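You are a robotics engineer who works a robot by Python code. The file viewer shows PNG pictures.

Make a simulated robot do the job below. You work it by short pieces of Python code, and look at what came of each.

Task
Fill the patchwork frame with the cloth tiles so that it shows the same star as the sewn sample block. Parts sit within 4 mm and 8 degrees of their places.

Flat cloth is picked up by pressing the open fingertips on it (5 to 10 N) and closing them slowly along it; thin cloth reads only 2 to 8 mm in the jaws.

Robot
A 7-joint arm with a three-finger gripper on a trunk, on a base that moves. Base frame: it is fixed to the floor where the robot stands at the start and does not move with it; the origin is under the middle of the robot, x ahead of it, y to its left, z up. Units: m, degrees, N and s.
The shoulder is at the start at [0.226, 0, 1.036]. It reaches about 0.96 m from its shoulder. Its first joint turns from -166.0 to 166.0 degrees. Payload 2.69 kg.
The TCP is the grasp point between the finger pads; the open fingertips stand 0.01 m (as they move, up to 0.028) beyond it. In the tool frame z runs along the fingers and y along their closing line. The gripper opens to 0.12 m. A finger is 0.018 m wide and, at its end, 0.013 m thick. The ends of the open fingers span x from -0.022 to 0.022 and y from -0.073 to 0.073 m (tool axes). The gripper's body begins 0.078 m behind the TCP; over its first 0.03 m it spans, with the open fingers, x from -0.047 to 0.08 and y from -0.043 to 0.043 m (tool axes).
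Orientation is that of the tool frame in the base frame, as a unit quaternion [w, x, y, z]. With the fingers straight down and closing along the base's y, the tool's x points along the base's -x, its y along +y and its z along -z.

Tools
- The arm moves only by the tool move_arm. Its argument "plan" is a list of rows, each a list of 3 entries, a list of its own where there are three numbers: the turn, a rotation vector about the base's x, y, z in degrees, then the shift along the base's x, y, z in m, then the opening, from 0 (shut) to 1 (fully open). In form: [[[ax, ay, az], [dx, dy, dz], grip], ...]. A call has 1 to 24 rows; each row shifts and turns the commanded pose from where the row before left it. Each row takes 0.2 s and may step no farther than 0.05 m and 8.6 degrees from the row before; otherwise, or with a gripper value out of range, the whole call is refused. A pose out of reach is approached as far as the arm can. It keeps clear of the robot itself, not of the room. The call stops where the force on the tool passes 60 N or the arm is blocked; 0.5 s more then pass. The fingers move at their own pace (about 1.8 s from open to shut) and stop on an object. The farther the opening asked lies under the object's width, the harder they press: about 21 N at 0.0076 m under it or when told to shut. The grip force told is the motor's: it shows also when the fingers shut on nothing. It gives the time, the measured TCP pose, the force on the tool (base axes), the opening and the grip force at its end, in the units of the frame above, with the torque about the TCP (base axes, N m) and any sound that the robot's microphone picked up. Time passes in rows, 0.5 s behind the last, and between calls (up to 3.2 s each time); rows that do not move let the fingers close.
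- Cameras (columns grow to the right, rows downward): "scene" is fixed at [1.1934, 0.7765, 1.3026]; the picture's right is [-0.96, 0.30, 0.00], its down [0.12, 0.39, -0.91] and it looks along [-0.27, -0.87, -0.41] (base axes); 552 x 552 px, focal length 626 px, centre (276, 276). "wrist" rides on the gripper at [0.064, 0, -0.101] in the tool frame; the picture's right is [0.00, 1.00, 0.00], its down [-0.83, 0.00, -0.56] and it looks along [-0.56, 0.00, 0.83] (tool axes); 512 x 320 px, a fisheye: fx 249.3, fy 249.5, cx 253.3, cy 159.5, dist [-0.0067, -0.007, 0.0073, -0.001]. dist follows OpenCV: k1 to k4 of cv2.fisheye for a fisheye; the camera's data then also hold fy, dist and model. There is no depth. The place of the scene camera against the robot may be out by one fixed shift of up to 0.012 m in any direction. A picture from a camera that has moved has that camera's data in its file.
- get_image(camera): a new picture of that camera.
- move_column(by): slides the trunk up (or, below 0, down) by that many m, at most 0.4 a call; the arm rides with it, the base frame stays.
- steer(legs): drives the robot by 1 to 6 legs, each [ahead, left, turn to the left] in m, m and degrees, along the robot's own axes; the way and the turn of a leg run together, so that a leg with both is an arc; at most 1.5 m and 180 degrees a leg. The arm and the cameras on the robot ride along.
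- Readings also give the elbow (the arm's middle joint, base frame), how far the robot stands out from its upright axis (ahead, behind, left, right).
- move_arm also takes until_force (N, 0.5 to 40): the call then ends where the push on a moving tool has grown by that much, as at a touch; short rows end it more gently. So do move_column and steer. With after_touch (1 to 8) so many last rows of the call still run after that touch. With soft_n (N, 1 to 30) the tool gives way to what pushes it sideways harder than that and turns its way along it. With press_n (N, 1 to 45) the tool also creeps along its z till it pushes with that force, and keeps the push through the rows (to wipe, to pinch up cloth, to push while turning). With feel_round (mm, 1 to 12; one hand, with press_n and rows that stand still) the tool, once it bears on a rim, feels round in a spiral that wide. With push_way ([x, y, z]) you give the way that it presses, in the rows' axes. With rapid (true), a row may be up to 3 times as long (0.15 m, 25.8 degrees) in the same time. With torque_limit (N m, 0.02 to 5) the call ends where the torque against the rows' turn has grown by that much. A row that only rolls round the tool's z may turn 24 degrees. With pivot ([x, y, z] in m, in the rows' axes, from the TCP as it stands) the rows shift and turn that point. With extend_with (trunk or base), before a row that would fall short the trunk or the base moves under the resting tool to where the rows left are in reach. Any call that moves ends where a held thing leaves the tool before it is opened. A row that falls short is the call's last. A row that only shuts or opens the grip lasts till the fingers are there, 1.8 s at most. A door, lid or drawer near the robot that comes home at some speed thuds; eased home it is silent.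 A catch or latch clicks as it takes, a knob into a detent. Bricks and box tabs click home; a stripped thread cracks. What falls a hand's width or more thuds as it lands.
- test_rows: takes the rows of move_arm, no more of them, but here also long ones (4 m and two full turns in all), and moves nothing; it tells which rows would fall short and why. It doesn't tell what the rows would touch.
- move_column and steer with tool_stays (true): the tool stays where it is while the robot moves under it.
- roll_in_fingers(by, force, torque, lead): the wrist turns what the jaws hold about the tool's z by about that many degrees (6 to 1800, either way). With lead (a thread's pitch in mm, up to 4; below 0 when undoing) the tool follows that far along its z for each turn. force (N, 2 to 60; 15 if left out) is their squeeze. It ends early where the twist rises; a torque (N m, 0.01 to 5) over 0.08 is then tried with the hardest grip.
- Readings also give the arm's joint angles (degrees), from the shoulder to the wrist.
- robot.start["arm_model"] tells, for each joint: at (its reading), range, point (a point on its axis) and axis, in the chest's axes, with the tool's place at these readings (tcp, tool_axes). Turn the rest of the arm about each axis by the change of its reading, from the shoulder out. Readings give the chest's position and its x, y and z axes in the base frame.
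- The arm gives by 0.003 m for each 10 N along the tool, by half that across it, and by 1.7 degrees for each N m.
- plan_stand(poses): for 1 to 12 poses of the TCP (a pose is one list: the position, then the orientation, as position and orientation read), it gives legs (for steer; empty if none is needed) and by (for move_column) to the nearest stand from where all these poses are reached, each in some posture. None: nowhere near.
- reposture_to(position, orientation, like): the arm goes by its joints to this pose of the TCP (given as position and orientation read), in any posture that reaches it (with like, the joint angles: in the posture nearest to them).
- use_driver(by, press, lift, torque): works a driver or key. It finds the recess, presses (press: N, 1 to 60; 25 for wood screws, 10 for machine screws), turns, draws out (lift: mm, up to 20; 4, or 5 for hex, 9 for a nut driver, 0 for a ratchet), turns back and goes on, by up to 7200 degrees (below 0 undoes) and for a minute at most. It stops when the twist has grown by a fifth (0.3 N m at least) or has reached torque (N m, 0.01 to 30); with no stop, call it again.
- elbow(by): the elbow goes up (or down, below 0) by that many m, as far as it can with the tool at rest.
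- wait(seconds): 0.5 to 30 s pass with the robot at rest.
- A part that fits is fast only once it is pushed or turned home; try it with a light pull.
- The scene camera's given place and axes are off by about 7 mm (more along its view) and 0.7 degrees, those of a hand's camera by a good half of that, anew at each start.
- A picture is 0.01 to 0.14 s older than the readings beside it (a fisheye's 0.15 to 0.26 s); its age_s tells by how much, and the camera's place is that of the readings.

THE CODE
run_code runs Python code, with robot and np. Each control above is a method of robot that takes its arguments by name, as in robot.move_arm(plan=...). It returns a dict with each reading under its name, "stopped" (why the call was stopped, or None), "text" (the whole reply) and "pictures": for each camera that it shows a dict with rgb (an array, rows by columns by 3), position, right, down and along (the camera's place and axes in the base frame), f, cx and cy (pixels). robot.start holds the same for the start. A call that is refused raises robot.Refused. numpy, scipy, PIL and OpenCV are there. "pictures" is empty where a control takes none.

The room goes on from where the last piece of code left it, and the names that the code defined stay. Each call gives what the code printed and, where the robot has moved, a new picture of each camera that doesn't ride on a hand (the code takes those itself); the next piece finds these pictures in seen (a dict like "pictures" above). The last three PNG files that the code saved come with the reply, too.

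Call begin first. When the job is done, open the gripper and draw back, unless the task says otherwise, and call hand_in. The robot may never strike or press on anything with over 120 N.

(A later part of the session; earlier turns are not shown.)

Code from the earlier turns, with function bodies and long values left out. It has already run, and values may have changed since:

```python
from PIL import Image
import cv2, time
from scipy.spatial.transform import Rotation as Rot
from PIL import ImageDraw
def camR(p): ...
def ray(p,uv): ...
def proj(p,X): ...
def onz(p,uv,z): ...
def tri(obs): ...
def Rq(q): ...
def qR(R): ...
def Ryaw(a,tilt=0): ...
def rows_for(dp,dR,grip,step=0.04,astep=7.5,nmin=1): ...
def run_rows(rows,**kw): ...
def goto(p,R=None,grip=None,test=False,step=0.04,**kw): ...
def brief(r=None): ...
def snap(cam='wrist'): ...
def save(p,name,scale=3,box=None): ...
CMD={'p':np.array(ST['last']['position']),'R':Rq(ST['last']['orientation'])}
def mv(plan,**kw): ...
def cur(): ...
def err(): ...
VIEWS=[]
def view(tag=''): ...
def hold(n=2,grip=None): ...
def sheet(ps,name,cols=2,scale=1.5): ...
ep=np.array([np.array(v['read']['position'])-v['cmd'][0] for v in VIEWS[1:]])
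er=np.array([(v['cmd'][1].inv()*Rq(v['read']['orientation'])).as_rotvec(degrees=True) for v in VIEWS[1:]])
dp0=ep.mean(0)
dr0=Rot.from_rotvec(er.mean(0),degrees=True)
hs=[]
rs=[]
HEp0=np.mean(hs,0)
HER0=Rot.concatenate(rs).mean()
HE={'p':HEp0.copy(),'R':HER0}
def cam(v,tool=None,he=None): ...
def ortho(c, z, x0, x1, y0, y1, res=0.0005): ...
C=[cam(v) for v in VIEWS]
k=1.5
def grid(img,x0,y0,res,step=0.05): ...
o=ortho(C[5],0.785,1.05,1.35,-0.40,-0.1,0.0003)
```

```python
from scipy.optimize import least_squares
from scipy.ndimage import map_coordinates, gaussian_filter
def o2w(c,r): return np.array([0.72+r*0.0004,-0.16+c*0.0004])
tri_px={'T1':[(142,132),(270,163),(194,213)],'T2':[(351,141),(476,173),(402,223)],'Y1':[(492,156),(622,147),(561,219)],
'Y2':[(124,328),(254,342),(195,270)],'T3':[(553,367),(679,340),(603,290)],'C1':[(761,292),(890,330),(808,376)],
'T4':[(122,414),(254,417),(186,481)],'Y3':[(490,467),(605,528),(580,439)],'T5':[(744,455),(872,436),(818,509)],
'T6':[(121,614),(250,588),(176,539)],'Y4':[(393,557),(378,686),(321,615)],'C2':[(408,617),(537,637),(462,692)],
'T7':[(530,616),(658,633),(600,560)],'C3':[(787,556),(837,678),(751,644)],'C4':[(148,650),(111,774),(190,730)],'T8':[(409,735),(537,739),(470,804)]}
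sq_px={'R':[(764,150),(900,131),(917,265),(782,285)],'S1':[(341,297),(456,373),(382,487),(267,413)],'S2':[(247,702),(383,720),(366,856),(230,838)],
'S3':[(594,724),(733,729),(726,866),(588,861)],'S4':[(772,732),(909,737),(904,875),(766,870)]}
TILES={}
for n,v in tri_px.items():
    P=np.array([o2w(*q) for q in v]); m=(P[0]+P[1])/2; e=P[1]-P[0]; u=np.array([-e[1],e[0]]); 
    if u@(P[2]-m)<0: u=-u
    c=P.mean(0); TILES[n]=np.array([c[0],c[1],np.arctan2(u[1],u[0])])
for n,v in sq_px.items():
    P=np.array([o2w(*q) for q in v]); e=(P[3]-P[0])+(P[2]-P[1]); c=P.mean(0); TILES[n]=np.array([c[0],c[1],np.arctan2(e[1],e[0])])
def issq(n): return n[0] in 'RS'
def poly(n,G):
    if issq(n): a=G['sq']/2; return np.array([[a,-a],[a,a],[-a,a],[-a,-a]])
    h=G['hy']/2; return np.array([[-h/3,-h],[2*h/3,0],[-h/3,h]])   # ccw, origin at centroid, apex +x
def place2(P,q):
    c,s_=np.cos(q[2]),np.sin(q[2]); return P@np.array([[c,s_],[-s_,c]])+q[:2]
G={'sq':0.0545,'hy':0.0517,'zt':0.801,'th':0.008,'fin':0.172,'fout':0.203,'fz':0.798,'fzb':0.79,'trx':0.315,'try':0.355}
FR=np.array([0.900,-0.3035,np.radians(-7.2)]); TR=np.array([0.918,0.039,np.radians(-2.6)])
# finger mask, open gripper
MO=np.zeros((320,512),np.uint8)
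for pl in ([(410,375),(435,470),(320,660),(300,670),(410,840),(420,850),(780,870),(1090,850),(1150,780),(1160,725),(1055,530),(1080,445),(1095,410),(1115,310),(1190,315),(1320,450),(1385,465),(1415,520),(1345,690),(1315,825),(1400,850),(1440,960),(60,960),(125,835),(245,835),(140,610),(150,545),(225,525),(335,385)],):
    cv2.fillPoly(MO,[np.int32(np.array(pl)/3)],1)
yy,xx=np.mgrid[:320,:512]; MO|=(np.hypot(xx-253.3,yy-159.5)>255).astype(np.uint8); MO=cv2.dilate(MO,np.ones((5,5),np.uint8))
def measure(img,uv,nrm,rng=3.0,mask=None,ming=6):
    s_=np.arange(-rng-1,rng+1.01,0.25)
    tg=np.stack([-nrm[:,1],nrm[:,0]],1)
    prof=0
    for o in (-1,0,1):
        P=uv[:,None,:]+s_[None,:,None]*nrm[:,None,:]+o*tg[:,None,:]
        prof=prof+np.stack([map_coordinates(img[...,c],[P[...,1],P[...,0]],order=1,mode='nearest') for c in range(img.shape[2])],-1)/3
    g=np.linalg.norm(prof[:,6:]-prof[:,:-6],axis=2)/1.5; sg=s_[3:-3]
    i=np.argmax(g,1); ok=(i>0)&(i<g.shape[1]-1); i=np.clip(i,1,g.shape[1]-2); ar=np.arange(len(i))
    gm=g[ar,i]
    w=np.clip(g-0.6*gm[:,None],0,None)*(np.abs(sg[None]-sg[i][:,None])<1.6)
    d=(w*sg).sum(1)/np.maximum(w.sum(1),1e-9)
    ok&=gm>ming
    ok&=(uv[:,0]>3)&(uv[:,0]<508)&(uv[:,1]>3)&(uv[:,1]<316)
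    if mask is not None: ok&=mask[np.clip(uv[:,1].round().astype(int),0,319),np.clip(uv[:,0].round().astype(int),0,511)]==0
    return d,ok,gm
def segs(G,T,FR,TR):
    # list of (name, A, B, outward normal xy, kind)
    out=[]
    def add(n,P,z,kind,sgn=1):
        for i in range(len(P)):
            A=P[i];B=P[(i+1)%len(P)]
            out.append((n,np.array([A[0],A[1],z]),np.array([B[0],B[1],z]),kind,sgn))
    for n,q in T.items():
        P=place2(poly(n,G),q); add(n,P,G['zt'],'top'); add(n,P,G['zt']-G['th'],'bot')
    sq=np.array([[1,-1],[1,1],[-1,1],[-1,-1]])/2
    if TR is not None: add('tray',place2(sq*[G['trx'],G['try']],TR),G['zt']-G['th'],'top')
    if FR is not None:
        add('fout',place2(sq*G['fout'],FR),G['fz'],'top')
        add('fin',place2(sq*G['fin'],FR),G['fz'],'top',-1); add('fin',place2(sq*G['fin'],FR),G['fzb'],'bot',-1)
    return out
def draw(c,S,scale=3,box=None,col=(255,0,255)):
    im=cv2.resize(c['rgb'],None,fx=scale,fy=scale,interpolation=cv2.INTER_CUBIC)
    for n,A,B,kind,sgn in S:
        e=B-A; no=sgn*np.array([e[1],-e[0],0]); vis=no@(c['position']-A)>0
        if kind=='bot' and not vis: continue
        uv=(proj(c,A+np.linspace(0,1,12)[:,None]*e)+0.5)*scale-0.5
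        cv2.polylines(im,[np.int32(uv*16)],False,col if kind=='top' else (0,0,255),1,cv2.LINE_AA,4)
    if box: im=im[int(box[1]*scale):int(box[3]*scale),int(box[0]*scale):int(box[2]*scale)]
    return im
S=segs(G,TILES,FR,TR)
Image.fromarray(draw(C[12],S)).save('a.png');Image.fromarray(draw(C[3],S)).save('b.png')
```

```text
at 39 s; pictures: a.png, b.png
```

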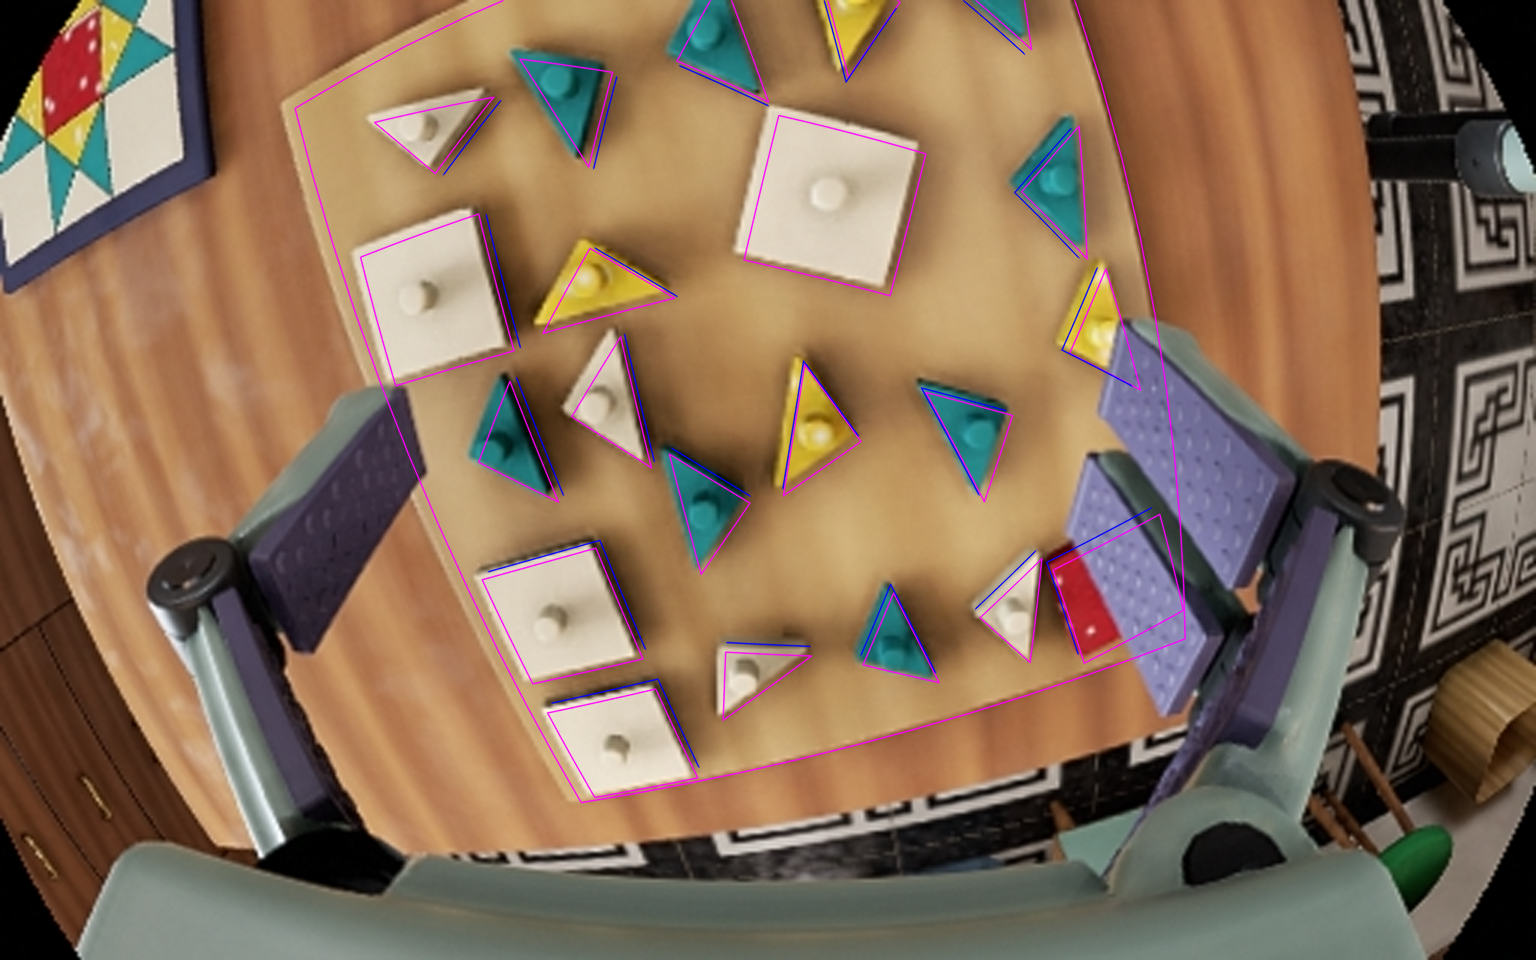

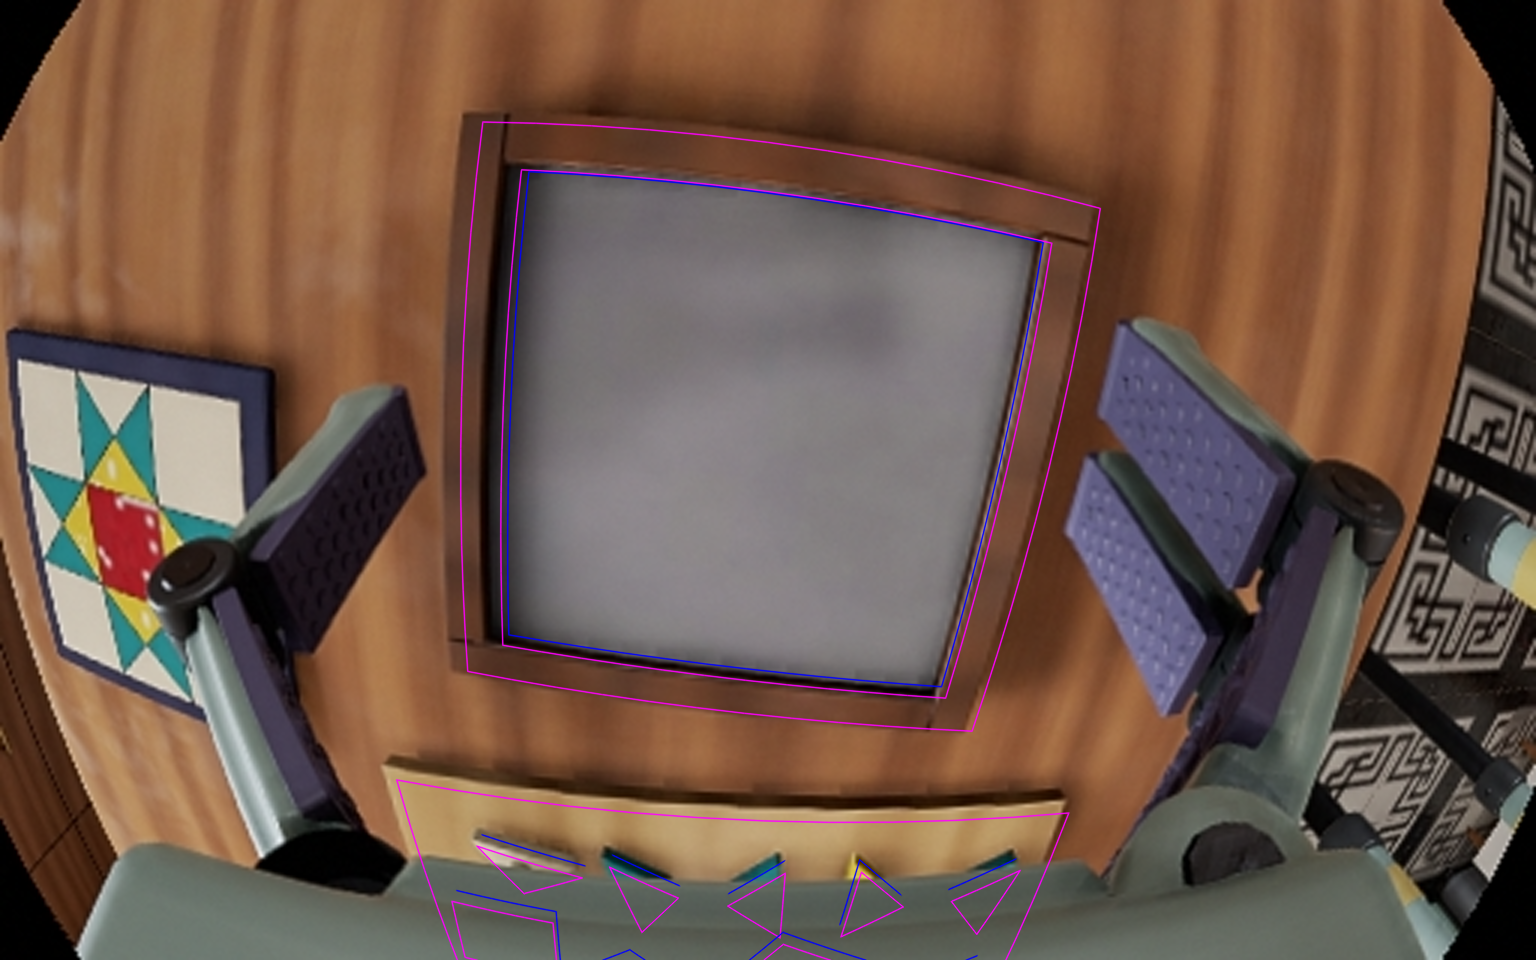

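```python
def mkhe(x): return {'p':HEp0n+x[:3],'R':HER0*Rot.from_rotvec(x[3:6])}
HEp0n=np.array([0.064,0,-0.101])
HER0=Rot.from_matrix(np.array([[0,-0.8314,-0.5557],[1,0,0],[0,-0.5557,0.8314]]))
k=1.7;k2=1.5
PT=[[(6,(512/k,124/k)),(7,((1215-870)/k,153/k)),(8,(189/k,(686-544)/k)),(11,((1326-870)/k,183/k)),(12,(520/k,(624-544)/k))],
[(6,(526/k,180/k)),(7,((1223-870)/k,203/k)),(8,(197/k,(748-544)/k)),(11,((1338-870)/k,253/k)),(12,(468/k,(653-544)/k))],
[(6,(355/k,9/k)),(7,((1092-870)/k,60/k)),(8,(79/k,(591-544)/k)),(11,((1137-870)/k,41/k)),(3,(1064/3,801/3)),(0,(1186/3,164/3))],
[(0,(304/k2,107/k2)),(1,((1017-768)/k2,44/k2)),(2,(468/k2,(499-480)/k2)),(3,((1314-768)/k2,(579-480)/k2))],
[(0,(286/k2,336/k2)),(1,((1014-768)/k2,340/k2)),(2,(220/k2,(690-480)/k2)),(3,((1001-768)/k2,(537-480)/k2)),(4,(358/k2,(1355-960)/k2)),(5,((970-768)/k2,(1034-960)/k2))],
[(0,(1090/3,779/3)),(3,(385/3,768/3)),(12,(281/3,105/3)),(7,((1105-870)/k,409/k)),(10,(266/k,315/k)),(5,((1297-768)/k2,(1126-960)/k2))]]
def f(x):
    he=mkhe(x); r=[x[:3]/0.004,x[3:6]/0.007]
    for i,ob in enumerate(PT):
        for vi,uv in ob: r.append(proj(cam(VIEWS[vi],he=he),x[6+3*i:9+3*i])[0]-(np.array(uv)-0.3))
    return np.concatenate(r)
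x0=np.concatenate([np.zeros(6)]+[tri([(C[vi],uv) for vi,uv in ob])[0] for ob in PT])
o=least_squares(f,x0,x_scale=0.001); print(o.x[:3]*1000,np.degrees(o.x[3:6]),o.x[6:].reshape(-1,3),np.std(o.fun))
hex_=o.x[:6].copy(); HE=mkhe(hex_)

def samples(c,S,mask,rng,sp=4.0,minface=2.5):
    img=c['rgb'].astype(np.float32)
    idx=[];ts=[];UV=[];N=[]
    for j,(n,A,B,kind,sgn) in enumerate(S):
        e=B-A; no=sgn*np.array([e[1],-e[0],0]); vis=no@(c['position']-A)>0
        if kind=='bot' and not vis: continue
        ab=proj(c,[A,B]); L=np.linalg.norm(ab[1]-ab[0]); m=int(L/sp)
        if m<2: continue
        t=np.linspace(0.12,0.88,m); X=A+t[:,None]*e; uv=proj(c,X); tg=proj(c,X+e*0.01)-uv; tg/=np.linalg.norm(tg,axis=1,keepdims=True); nr=np.stack([-tg[:,1],tg[:,0]],1)
        keep=np.ones(m,bool)
        if vis:
            fw=np.abs(((proj(c,X+[0,0,0.008])-uv)*nr).sum(1))
            if kind=='top': keep=(fw>minface)|(fw<0.4)
            else: keep=fw>minface
            if kind=='top' and n[0] in 'TYR': keep&=fw<0.4
            if kind=='bot' and n[0] in 'TYR': keep=fw>0.4
            if kind=='bot' and n[0] in 'SC': keep&=False
            if n=='fout': keep&=False
        for a in np.where(keep)[0]: idx.append(j);ts.append(t[a]);UV.append(uv[a]);N.append(nr[a])
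    if not idx: return None
    idx=np.array(idx);ts=np.array(ts);UV=np.array(UV);N=np.array(N)
    d,ok,gm=measure(img,UV,N,rng,mask)
    return idx[ok],ts[ok],(UV+d[:,None]*N)[ok],N[ok],gm[ok]
GK=list(G.keys()); TK=list(TILES.keys())
def BA(views,rng,sp_pos=0.0005,sp_rot=0.002,fs=0.4):
    global hex_,HE,FR,TR
    S=segs(G,TILES,FR,TR)
    obs=[samples(cam(v),S,v.get('mask',MO),rng) for v in views]
    nv=len(views)
    x0=np.concatenate([hex_,[G[k] for k in GK],FR,TR]+[TILES[k] for k in TK]+[v.get('dx',np.zeros(6)) for v in views])
    def un(x):
        i=6; g=dict(zip(GK,x[i:i+len(GK)])); i+=len(GK); fr=x[i:i+3]; tr=x[i+3:i+6]; i+=6
        T=dict(zip(TK,x[i:i+3*len(TK)].reshape(-1,3))); i+=3*len(TK)
        return mkhe(x[:6]),g,fr,tr,T,x[i:].reshape(-1,6)
    def f(x):
        he,g,fr,tr,T,dx=un(x); S=segs(g,T,fr,tr); A=np.array([s_[1] for s_ in S]); B=np.array([s_[2] for s_ in S])
        r=[]
        for v,ob,d in zip(views,obs,dx):
            c=cam(v,(v['cmd'][0]+d[:3],Rot.from_rotvec(d[3:])*v['cmd'][1]),he)
            j,t,uv,nr,gm=ob
            e=((proj(c,A[j]+t[:,None]*(B[j]-A[j]))-uv)*nr).sum(1)
            r.append(np.sign(e)*np.sqrt(np.log1p((e/fs)**2))*0.7)
        return np.concatenate(r+[x[:3]/0.004,x[3:6]/0.007,(dx[:,:3]/sp_pos).ravel(),(dx[:,3:]/sp_rot).ravel()])
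    o=least_squares(f,x0,x_scale=0.001,max_nfev=8)
    he,g,FR,TR,T,dx=un(o.x); hex_=o.x[:6].copy(); HE=he; G.update(g); TILES.update(T)
    for v,d in zip(views,dx): v['dx']=d; v['fit']=(v['cmd'][0]+d[:3],Rot.from_rotvec(d[3:])*v['cmd'][1])
    print('n',len(o.fun),'rms',np.sqrt(np.mean(o.fun**2)).round(3),'he',hex_[:3]*1000,np.degrees(hex_[3:]),{k:round(float(v),4) for k,v in G.items()},FR[:2],np.degrees(FR[2]))
    return o
# re-seat first guesses with the new mount
c7=cam(VIEWS[7]); c0=cam(VIEWS[0])
zt=o.x[8]; zf=(o.x[17]+o.x[20])/2; print(zt,zf)
for n in TK: TILES[n][:2]=onz(c7,proj(C[7],[*TILES[n][:2],0.801]),zt)[0,:2]
TR[:2]=onz(c7,proj(C[7],[*TR[:2],0.801]),zt)[0,:2]; FR[:2]=onz(c0,proj(C[0],[*FR[:2],0.798]),zf)[0,:2]
G.update(zt=zt,fz=zf,fzb=zf-0.008,trx=0.319,**{'try':0.358})
t0=time.time()
for rng,fs in ((4,2),(3,1),(2,0.5),(1.5,0.4)): o=BA(VIEWS,rng,fs=fs)
print(time.time()-t0)
for v in VIEWS: print(np.round(v['dx'][:3]*1000,2),np.round(np.degrees(v['dx'][3:]),2))
S=segs(G,TILES,FR,TR)
Image.fromarray(draw(cam(VIEWS[12]),S)).save('a.png');Image.fromarray(draw(cam(VIEWS[3]),S)).save('b.png')
```

```text
[-2.6707  2.028   4.1923] [-0.3197  0.0313  0.0068] [[ 0.8423 -0.0238  0.7961]
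 [ 0.88   -0.0164  0.8042]
 [ 0.7551 -0.1335  0.7861]
 [ 0.7898 -0.3903  0.7959]
 [ 0.9905 -0.4168  0.7978]
 [ 1.0729 -0.1487  0.787 ]] 0.7110840047549638
0.7961248021575567 0.7968351586464312
n 6958 rms 0.291 he [-2.4721  1.6796  5.8814] [-0.3526  0.0732  0.0094] {'sq': 0.0555, 'hy': 0.0523, 'zt': 0.7941, 'th': 0.0079, 'fin': 0.1696, 'fout': 0.203, 'fz': 0.7956, 'fzb': 0.7919, 'trx': 0.3196, 'try': 0.3596} [ 0.904  -0.3041] -7.448374464381782
n 6983 rms 0.391 he [-2.7353  1.1542  5.7244] [-0.2925  0.1577  0.0181] {'sq': 0.0553, 'hy': 0.0526, 'zt': 0.7943, 'th': 0.0083, 'fin': 0.1695, 'fout': 0.2017, 'fz': 0.7974, 'fzb': 0.7921, 'trx': 0.3198, 'try': 0.3597} [ 0.904  -0.3042] -7.473313106748782
n 6840 rms 0.432 he [-2.7984  0.9486  5.4561] [-0.2679  0.2017 -0.0105] {'sq': 0.0553, 'hy': 0.0531, 'zt': 0.7944, 'th': 0.0085, 'fin': 0.171, 'fout': 0.201, 'fz': 0.7988, 'fzb': 0.7909, 'trx': 0.3199, 'try': 0.3599} [ 0.9041 -0.3043] -7.415756006631626
n 7031 rms 0.432 he [-2.9041  0.877   5.3454] [-0.2431  0.2153 -0.0235] {'sq': 0.0553, 'hy': 0.0532, 'zt': 0.7944, 'th': 0.0086, 'fin': 0.1711, 'fout': 0.201, 'fz': 0.7988, 'fzb': 0.7908, 'trx': 0.3199, 'try': 0.36} [ 0.9041 -0.3043] -7.421667992962752
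48.44790315628052
[ 0.83 -0.22  1.17] [ 0.09 -0.23 -0.12]
[2.23 0.65 0.44] [-0.13 -0.2   0.02]
[-0.29  0.31  0.43] [ 0.17 -0.01  0.14]
[-0.57 -0.14  0.49] [-0.04  0.03  0.07]
[-1.1   0.26 -0.21] [-0.09  0.01 -0.1 ]
[-0.73 -0.38 -0.09] [-0.01  0.05  0.07]
[-0.71 -0.8  -0.39] [-0.13  0.14  0.06]
[-0.21 -1.21  0.5 ] [-0.09  0.09  0.05]
[0.25 1.71 1.05] [ 0.07  0.   -0.01]
[ 0.18 -0.14 -1.81] [-0.05  0.1  -0.05]
[ 0.57  0.31 -0.51] [ 0.05  0.07 -0.07]
[-0.72  0.08 -0.68] [-0.01 -0.02 -0.04]
[ 0.27 -0.42 -0.41] [-0.08  0.16 -0.03]
at 39 s; pictures: a.png, b.png
```

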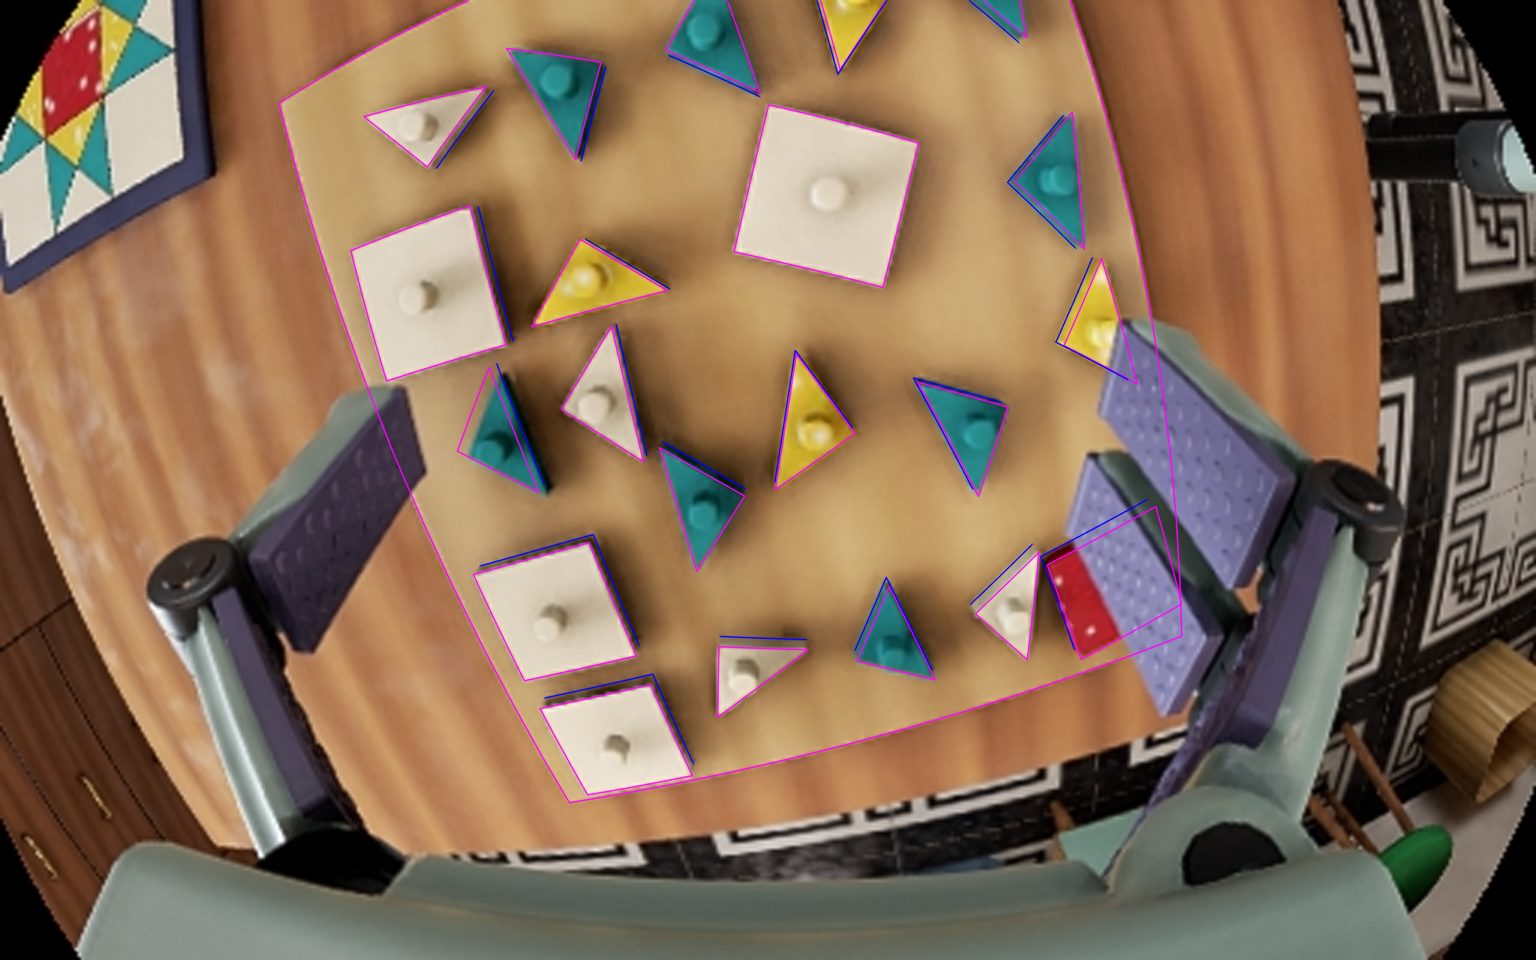

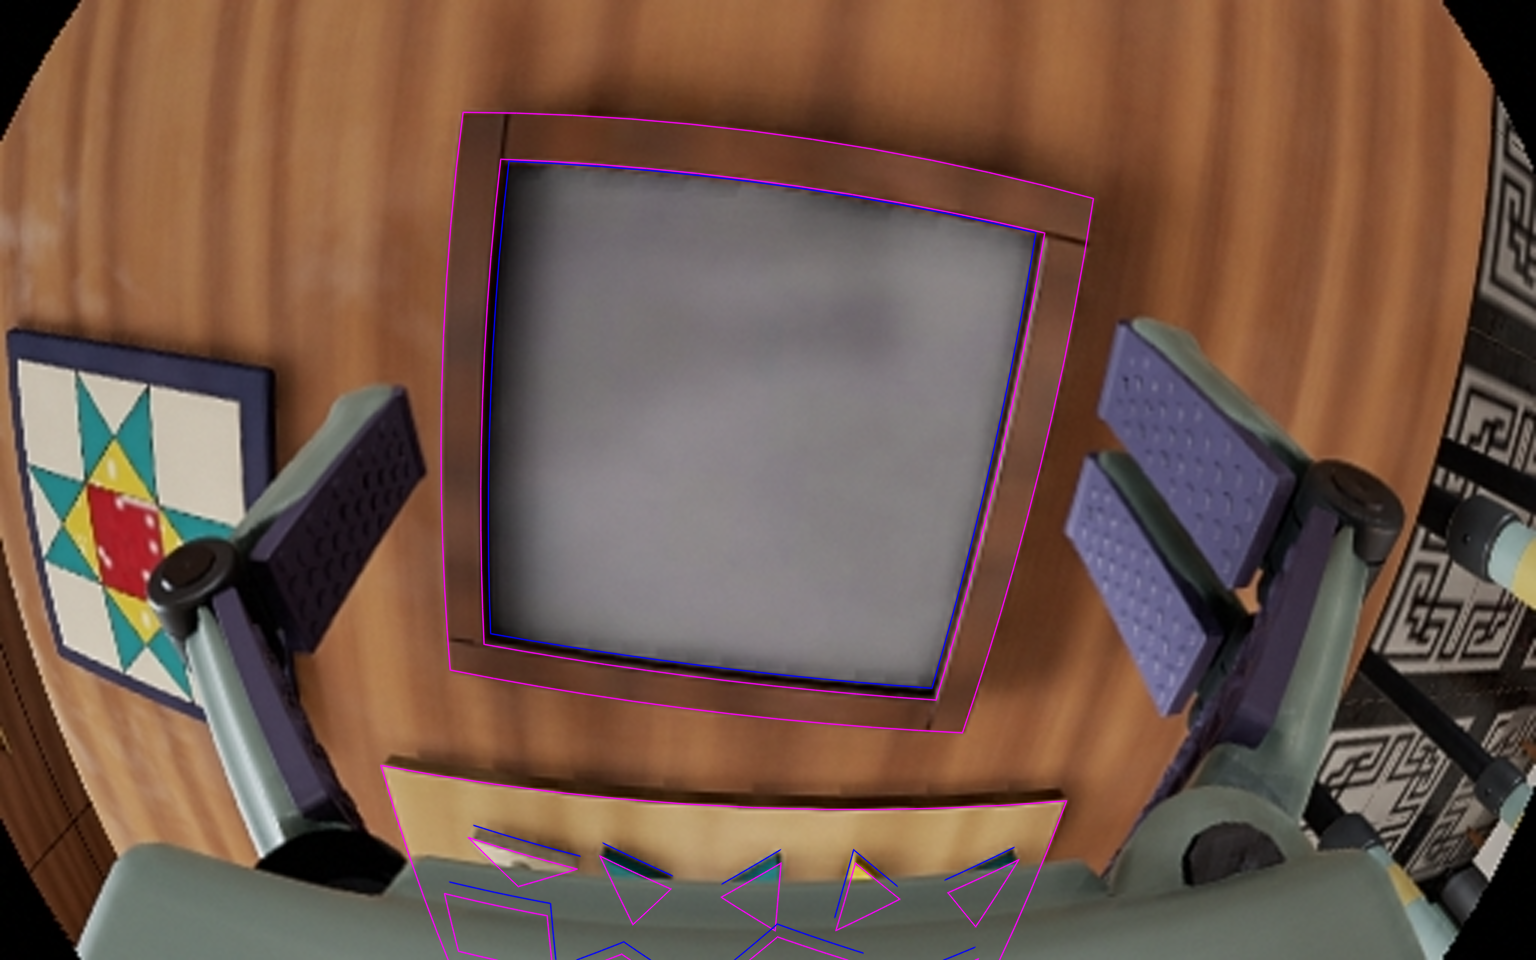

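```python
TILES['T8']=np.array([1.0215,0.030,np.radians(-1.5)])
TILES['T8'][:2]=onz(cam(VIEWS[10]),[(541/1.7,252/1.7)],G['zt'])[0,:2]
for rng,fs in ((3,1),(1.5,0.4)): o=BA(VIEWS,rng,fs=fs)
for n in TK: print(n,TILES[n][:2],np.degrees(TILES[n][2]).round(1))
for v in VIEWS[1:]: print(np.round(v['dx'][:3]*1000,1),np.round((np.array(v['read']['position'])-v['cmd'][0])*1000,1))
goto([0.90,0.0,0.88],Ryaw(0),grip=1.0); hold()
a=view('t')
r=hold(1,grip=0.2); brief(); b=snap()
r=hold(1,grip=0.09); brief(); c=snap()
r=hold(1,grip=0.0); brief(); d=snap()
sheet([a,b,c,d],'a.png',scale=1.7)
Image.fromarray(draw(cam(a),segs(G,TILES,FR,TR))).save('b.png')
```

```text
n 6897 rms 0.319 he [-2.7678  1.0633  5.4133] [-0.3022  0.2001  0.0295] {'sq': 0.0553, 'hy': 0.0528, 'zt': 0.7947, 'th': 0.0086, 'fin': 0.1712, 'fout': 0.201, 'fz': 0.7988, 'fzb': 0.7909, 'trx': 0.3199, 'try': 0.3599} [ 0.904  -0.3041] -7.461942827256483
n 7031 rms 0.435 he [-2.8991  0.8865  5.2566] [-0.2398  0.2105 -0.0207] {'sq': 0.0553, 'hy': 0.0532, 'zt': 0.7945, 'th': 0.0085, 'fin': 0.1712, 'fout': 0.2009, 'fz': 0.799, 'fzb': 0.7909, 'trx': 0.3199, 'try': 0.36} [ 0.9041 -0.3044] -7.416868453442578
T1 [ 0.7889 -0.082 ] -12.7
T2 [0.7929 0.0019] -13.1
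Y1 [0.7913 0.0625] 3.5
Y2 [ 0.8473 -0.0855] 174.4
T3 [0.8552 0.0834] -168.4
C1 [0.8551 0.1679] -16.4
T4 [ 0.8968 -0.0877] -1.9
Y3 [0.9135 0.0618] 152.1
T5 [0.9089 0.1641] 7.6
T6 [ 0.9552 -0.09  ] -169.4
Y4 [ 0.9703 -0.0161] -97.0
C2 [0.9819 0.0256] -9.1
T7 [0.9633 0.0776] 174.0
C3 [0.9725 0.1556] -67.3
C4 [ 1.0092 -0.1022] 74.5
T8 [1.0269 0.027 ] -1.9
R [0.8053 0.1756] 8.0
S1 [ 0.8792 -0.0171] -32.7
S2 [ 1.034  -0.0392] -7.2
S3 [1.0408 0.103 ] -3.3
S4 [1.0442 0.1741] -3.0
[2.3 0.7 0.4] [2.6 0.7 1.3]
[-0.3  0.3  0.4] [-0.4  0.6  0.3]
[-0.6 -0.1  0.5] [ 0.9 -0.5  1.3]
[-1.1  0.2 -0.2] [-1.2  0.6  0.2]
[-0.7 -0.4 -0.1] [ 0.6 -0.9  0.1]
[-0.7 -0.8 -0.4] [-1.5 -0.6 -0. ]
[-0.2 -1.2  0.5] [ 0.2 -1.5 -0. ]
[0.3 1.7 1. ] [-0.9  1.6  1.2]
[ 0.2 -0.1 -1.8] [ 0.6 -1.3 -2.3]
[ 0.6  0.3 -0.5] [ 1.1  0.5 -0.2]
[-0.7  0.1 -0.7] [-1.8  0.8 -0.3]
[ 0.3 -0.4 -0.4] [-0.5  0.2 -1.5]
t 43.4 p [0.8982, 0.0008, 0.8799] ypr [-0.2 -0.2  0. ] F [0.5, -0.4, -0.3] w 0.0244 ff 0.1 J [-78.2, 101.1, 81.9, 125.5, 76.5, 90.0, 131.8] elb [0.6306, 0.2474, 1.1041]
t 44.0 p [0.8982, 0.0008, 0.8799] ypr [-0.2 -0.2  0. ] F [-0.3, 0.2, -0.3] w 0.0111 ff 0.0 J [-78.2, 101.1, 81.9, 125.5, 76.5, 90.0, 131.8] elb [0.6306, 0.2474, 1.1041]
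t 44.6 p [0.8982, 0.0008, 0.8799] ypr [-0.2 -0.2  0. ] F [0.3, -0.6, 0.6] w 0.0002 ff 13.3 J [-78.2, 101.1, 81.9, 125.5, 76.5, 90.0, 131.8] elb [0.6306, 0.2474, 1.1041]
at 45 s; pictures: scene, a.png, b.png
```

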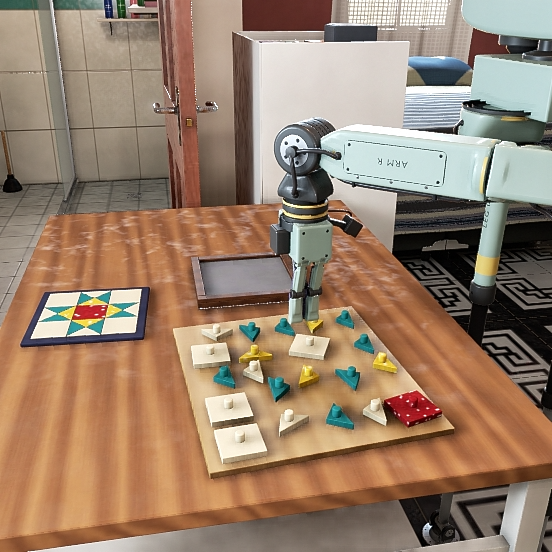

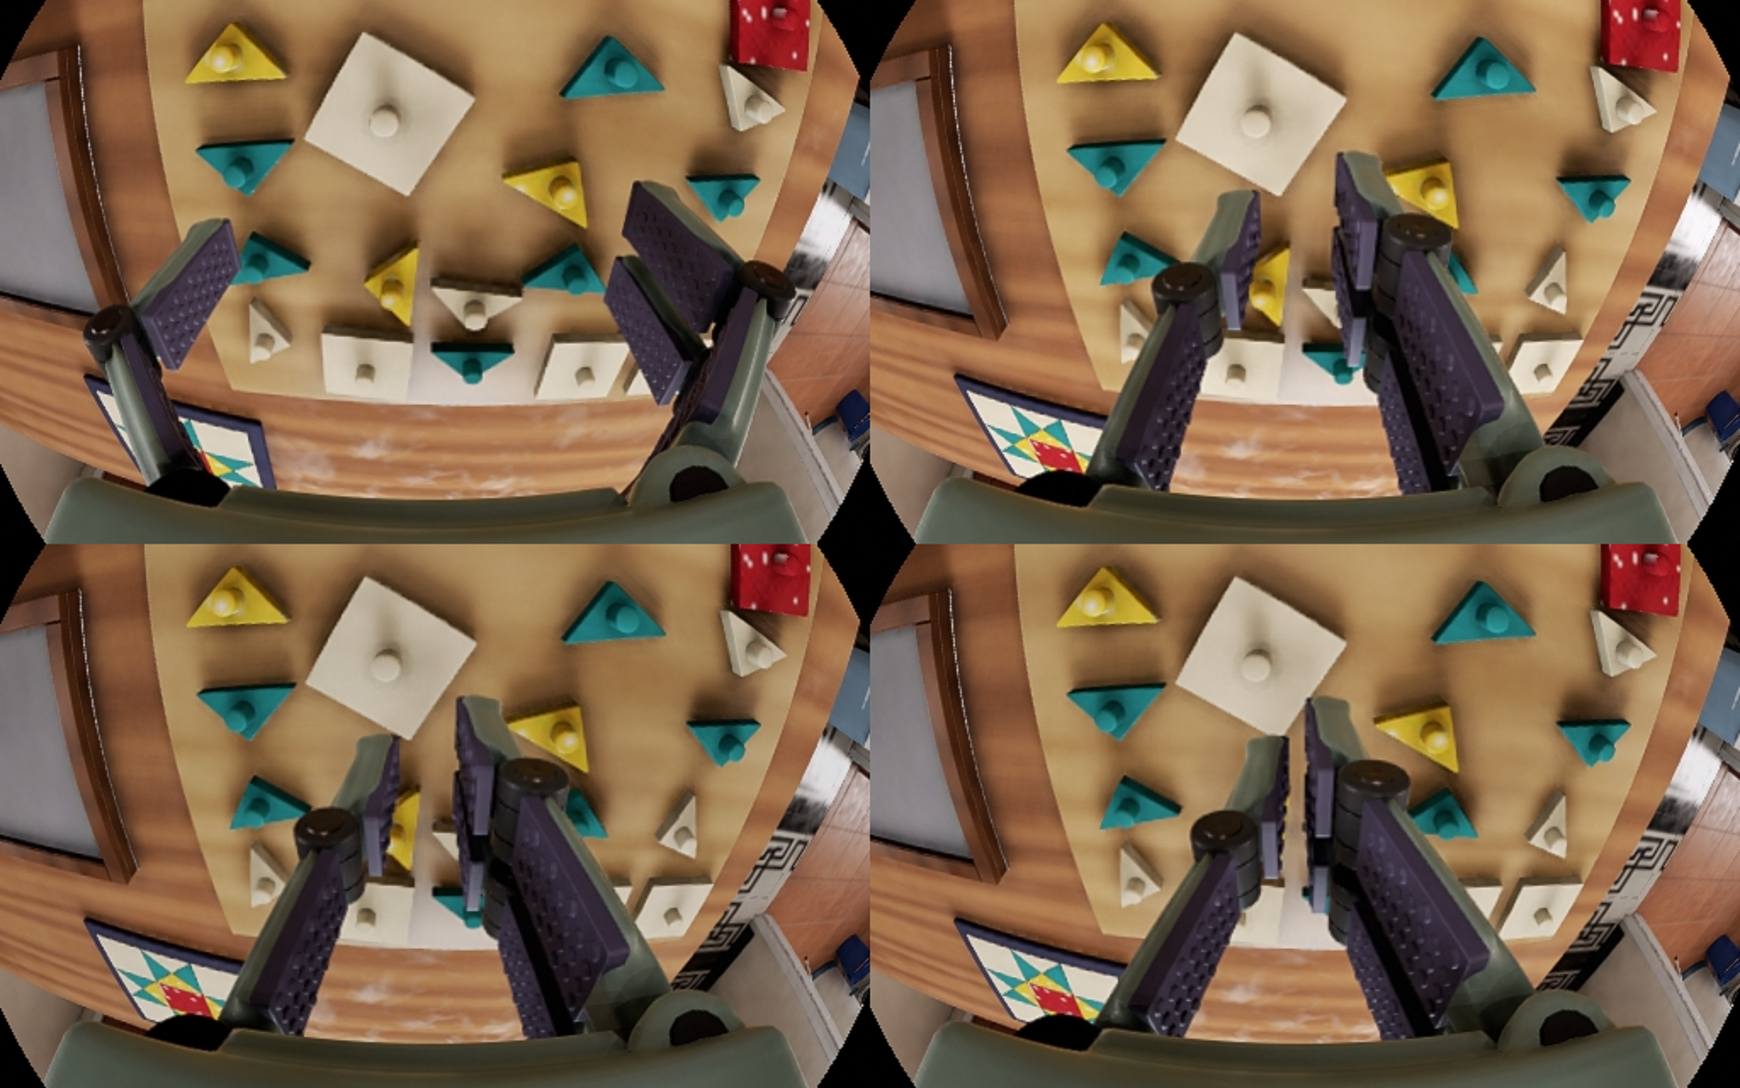

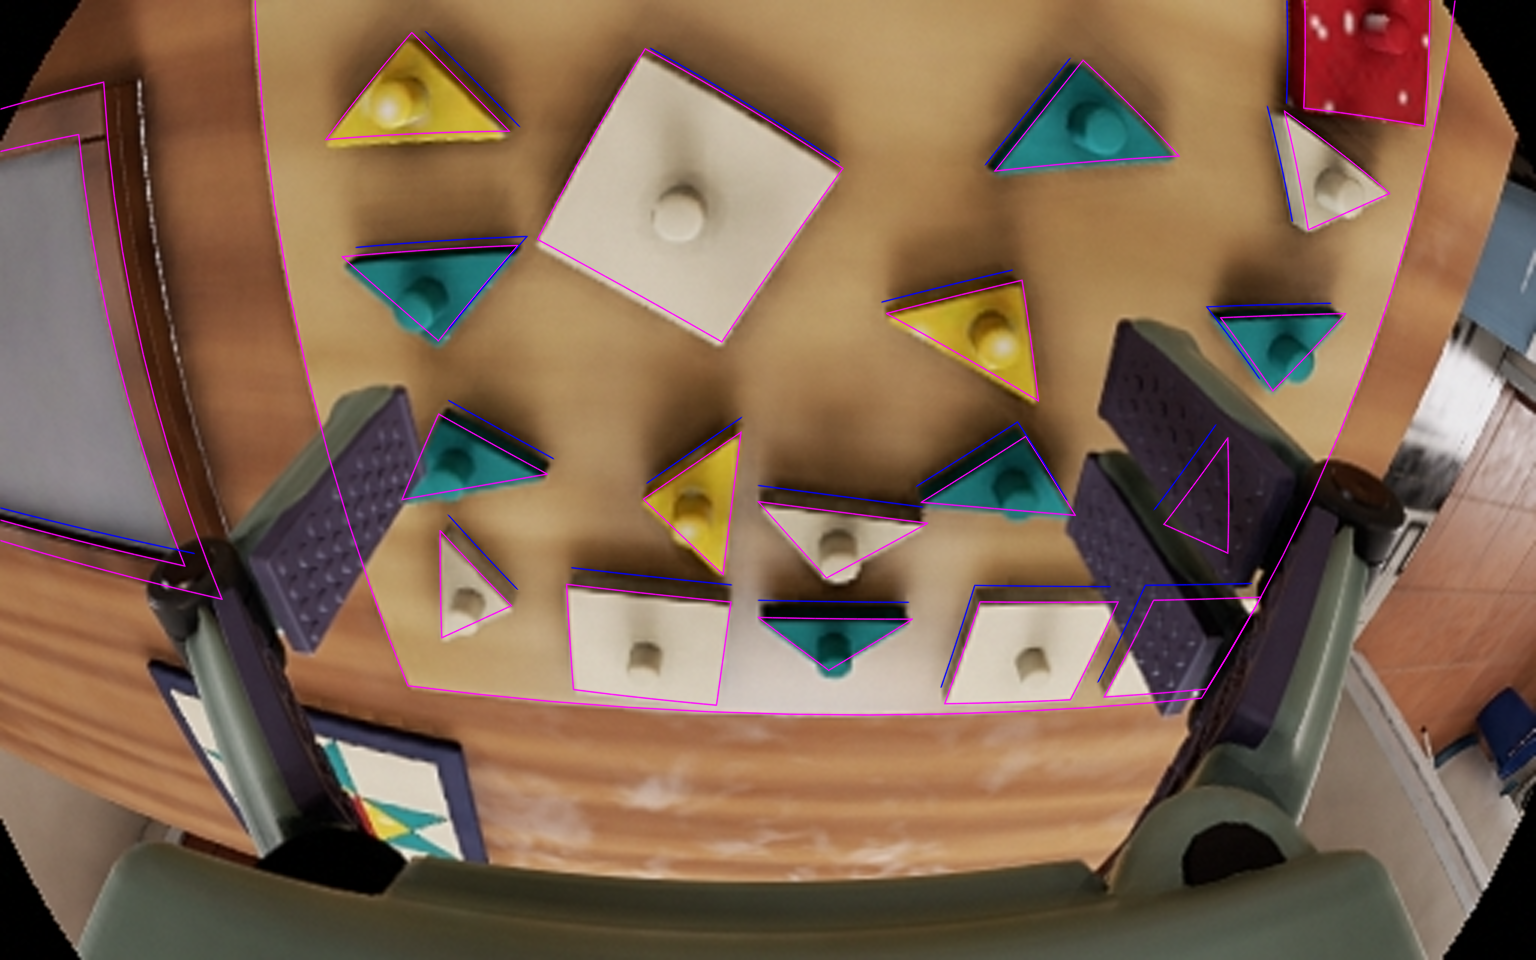

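```python
for rng,fs in ((2,0.7),(1.5,0.4)): o=BA(VIEWS,rng,fs=fs)
def knobpts(n,q,K,ang,zt=None):
    ku=0 if issq(n) else K[2]
    c=place2(np.array([[ku,0]]),q)[0]
    return np.stack([c[0]+K[0]*np.cos(ang),c[1]+K[0]*np.sin(ang),np.full(len(ang),(G['zt'] if zt is None else zt)+K[1])],1)
K=np.array([0.005,0.010,0.001]); ang=np.linspace(0,2*np.pi,16,endpoint=False)
for it in range(5):
    obs=[]
    for v in VIEWS[6:]:
        c=cam(v); img=c['rgb'].astype(np.float32)
        for n in TK:
            if n[0] not in 'TSC': continue
            X=knobpts(n,TILES[n],K,ang); uv=proj(c,X); tg=proj(c,knobpts(n,TILES[n],K,ang+0.01))-uv; tg/=np.linalg.norm(tg,axis=1,keepdims=True); nr=np.stack([-tg[:,1],tg[:,0]],1)
            d,ok,gm=measure(img,uv,nr,2.0 if it<3 else 1.5,MO,ming=5)
            if ok.any(): obs.append((c,n,ang[ok],(uv+d[:,None]*nr)[ok],nr[ok]))
    def f(K): return np.concatenate([((proj(c,knobpts(n,TILES[n],K,a))-uv)*nr).sum(1) for c,n,a,uv,nr in obs])
    o=least_squares(f,K,x_scale=0.001,loss='cauchy',f_scale=0.4); K=o.x; print(K*1000,len(o.fun),np.median(abs(o.fun)))
def drawk(im,c,T,scale=3,zt=None):
    for n,q in T.items():
        for kk in (K,K*[1,0,1]):
            uv=(proj(c,knobpts(n,q,kk,np.linspace(0,2*np.pi,30),zt))+0.5)*scale-0.5
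            cv2.polylines(im,[np.int32(uv*16)],False,(255,0,0),1,cv2.LINE_AA,4)
    return im
c=cam(VIEWS[-1]); im=drawk(draw(c,[],5),c,TILES,5); Image.fromarray(im[0:1200,500:2100]).save('a.png')
d=snap(); save(d,'b.png',5,(170,60,370,260))
```

```text
n 7695 rms 0.328 he [-2.2918  0.98    3.2774] [-0.2824  0.2017  0.0426] {'sq': 0.0553, 'hy': 0.0531, 'zt': 0.7968, 'th': 0.0086, 'fin': 0.1708, 'fout': 0.2011, 'fz': 0.8009, 'fzb': 0.7933, 'trx': 0.3198, 'try': 0.3599} [ 0.9041 -0.3041] -7.500659193927315
n 7749 rms 0.427 he [-2.1135  0.9255  2.846 ] [-0.2693  0.1969  0.0051] {'sq': 0.0553, 'hy': 0.0532, 'zt': 0.7971, 'th': 0.0085, 'fin': 0.1709, 'fout': 0.2011, 'fz': 0.8014, 'fzb': 0.7936, 'trx': 0.3197, 'try': 0.3598} [ 0.9041 -0.3043] -7.448851187880752
[ 5.4463 11.7005  2.1452] 1351 0.295887202754841
[ 5.544  11.7209  2.3018] 1450 0.30815798375639847
[ 5.5438 11.7263  2.3005] 1450 0.31465367975155023
[ 5.5373 11.7188  2.3001] 1435 0.30010744322496496
[ 5.5383 11.7177  2.3026] 1435 0.29971563529383155
at 45 s; pictures: a.png, b.png
```

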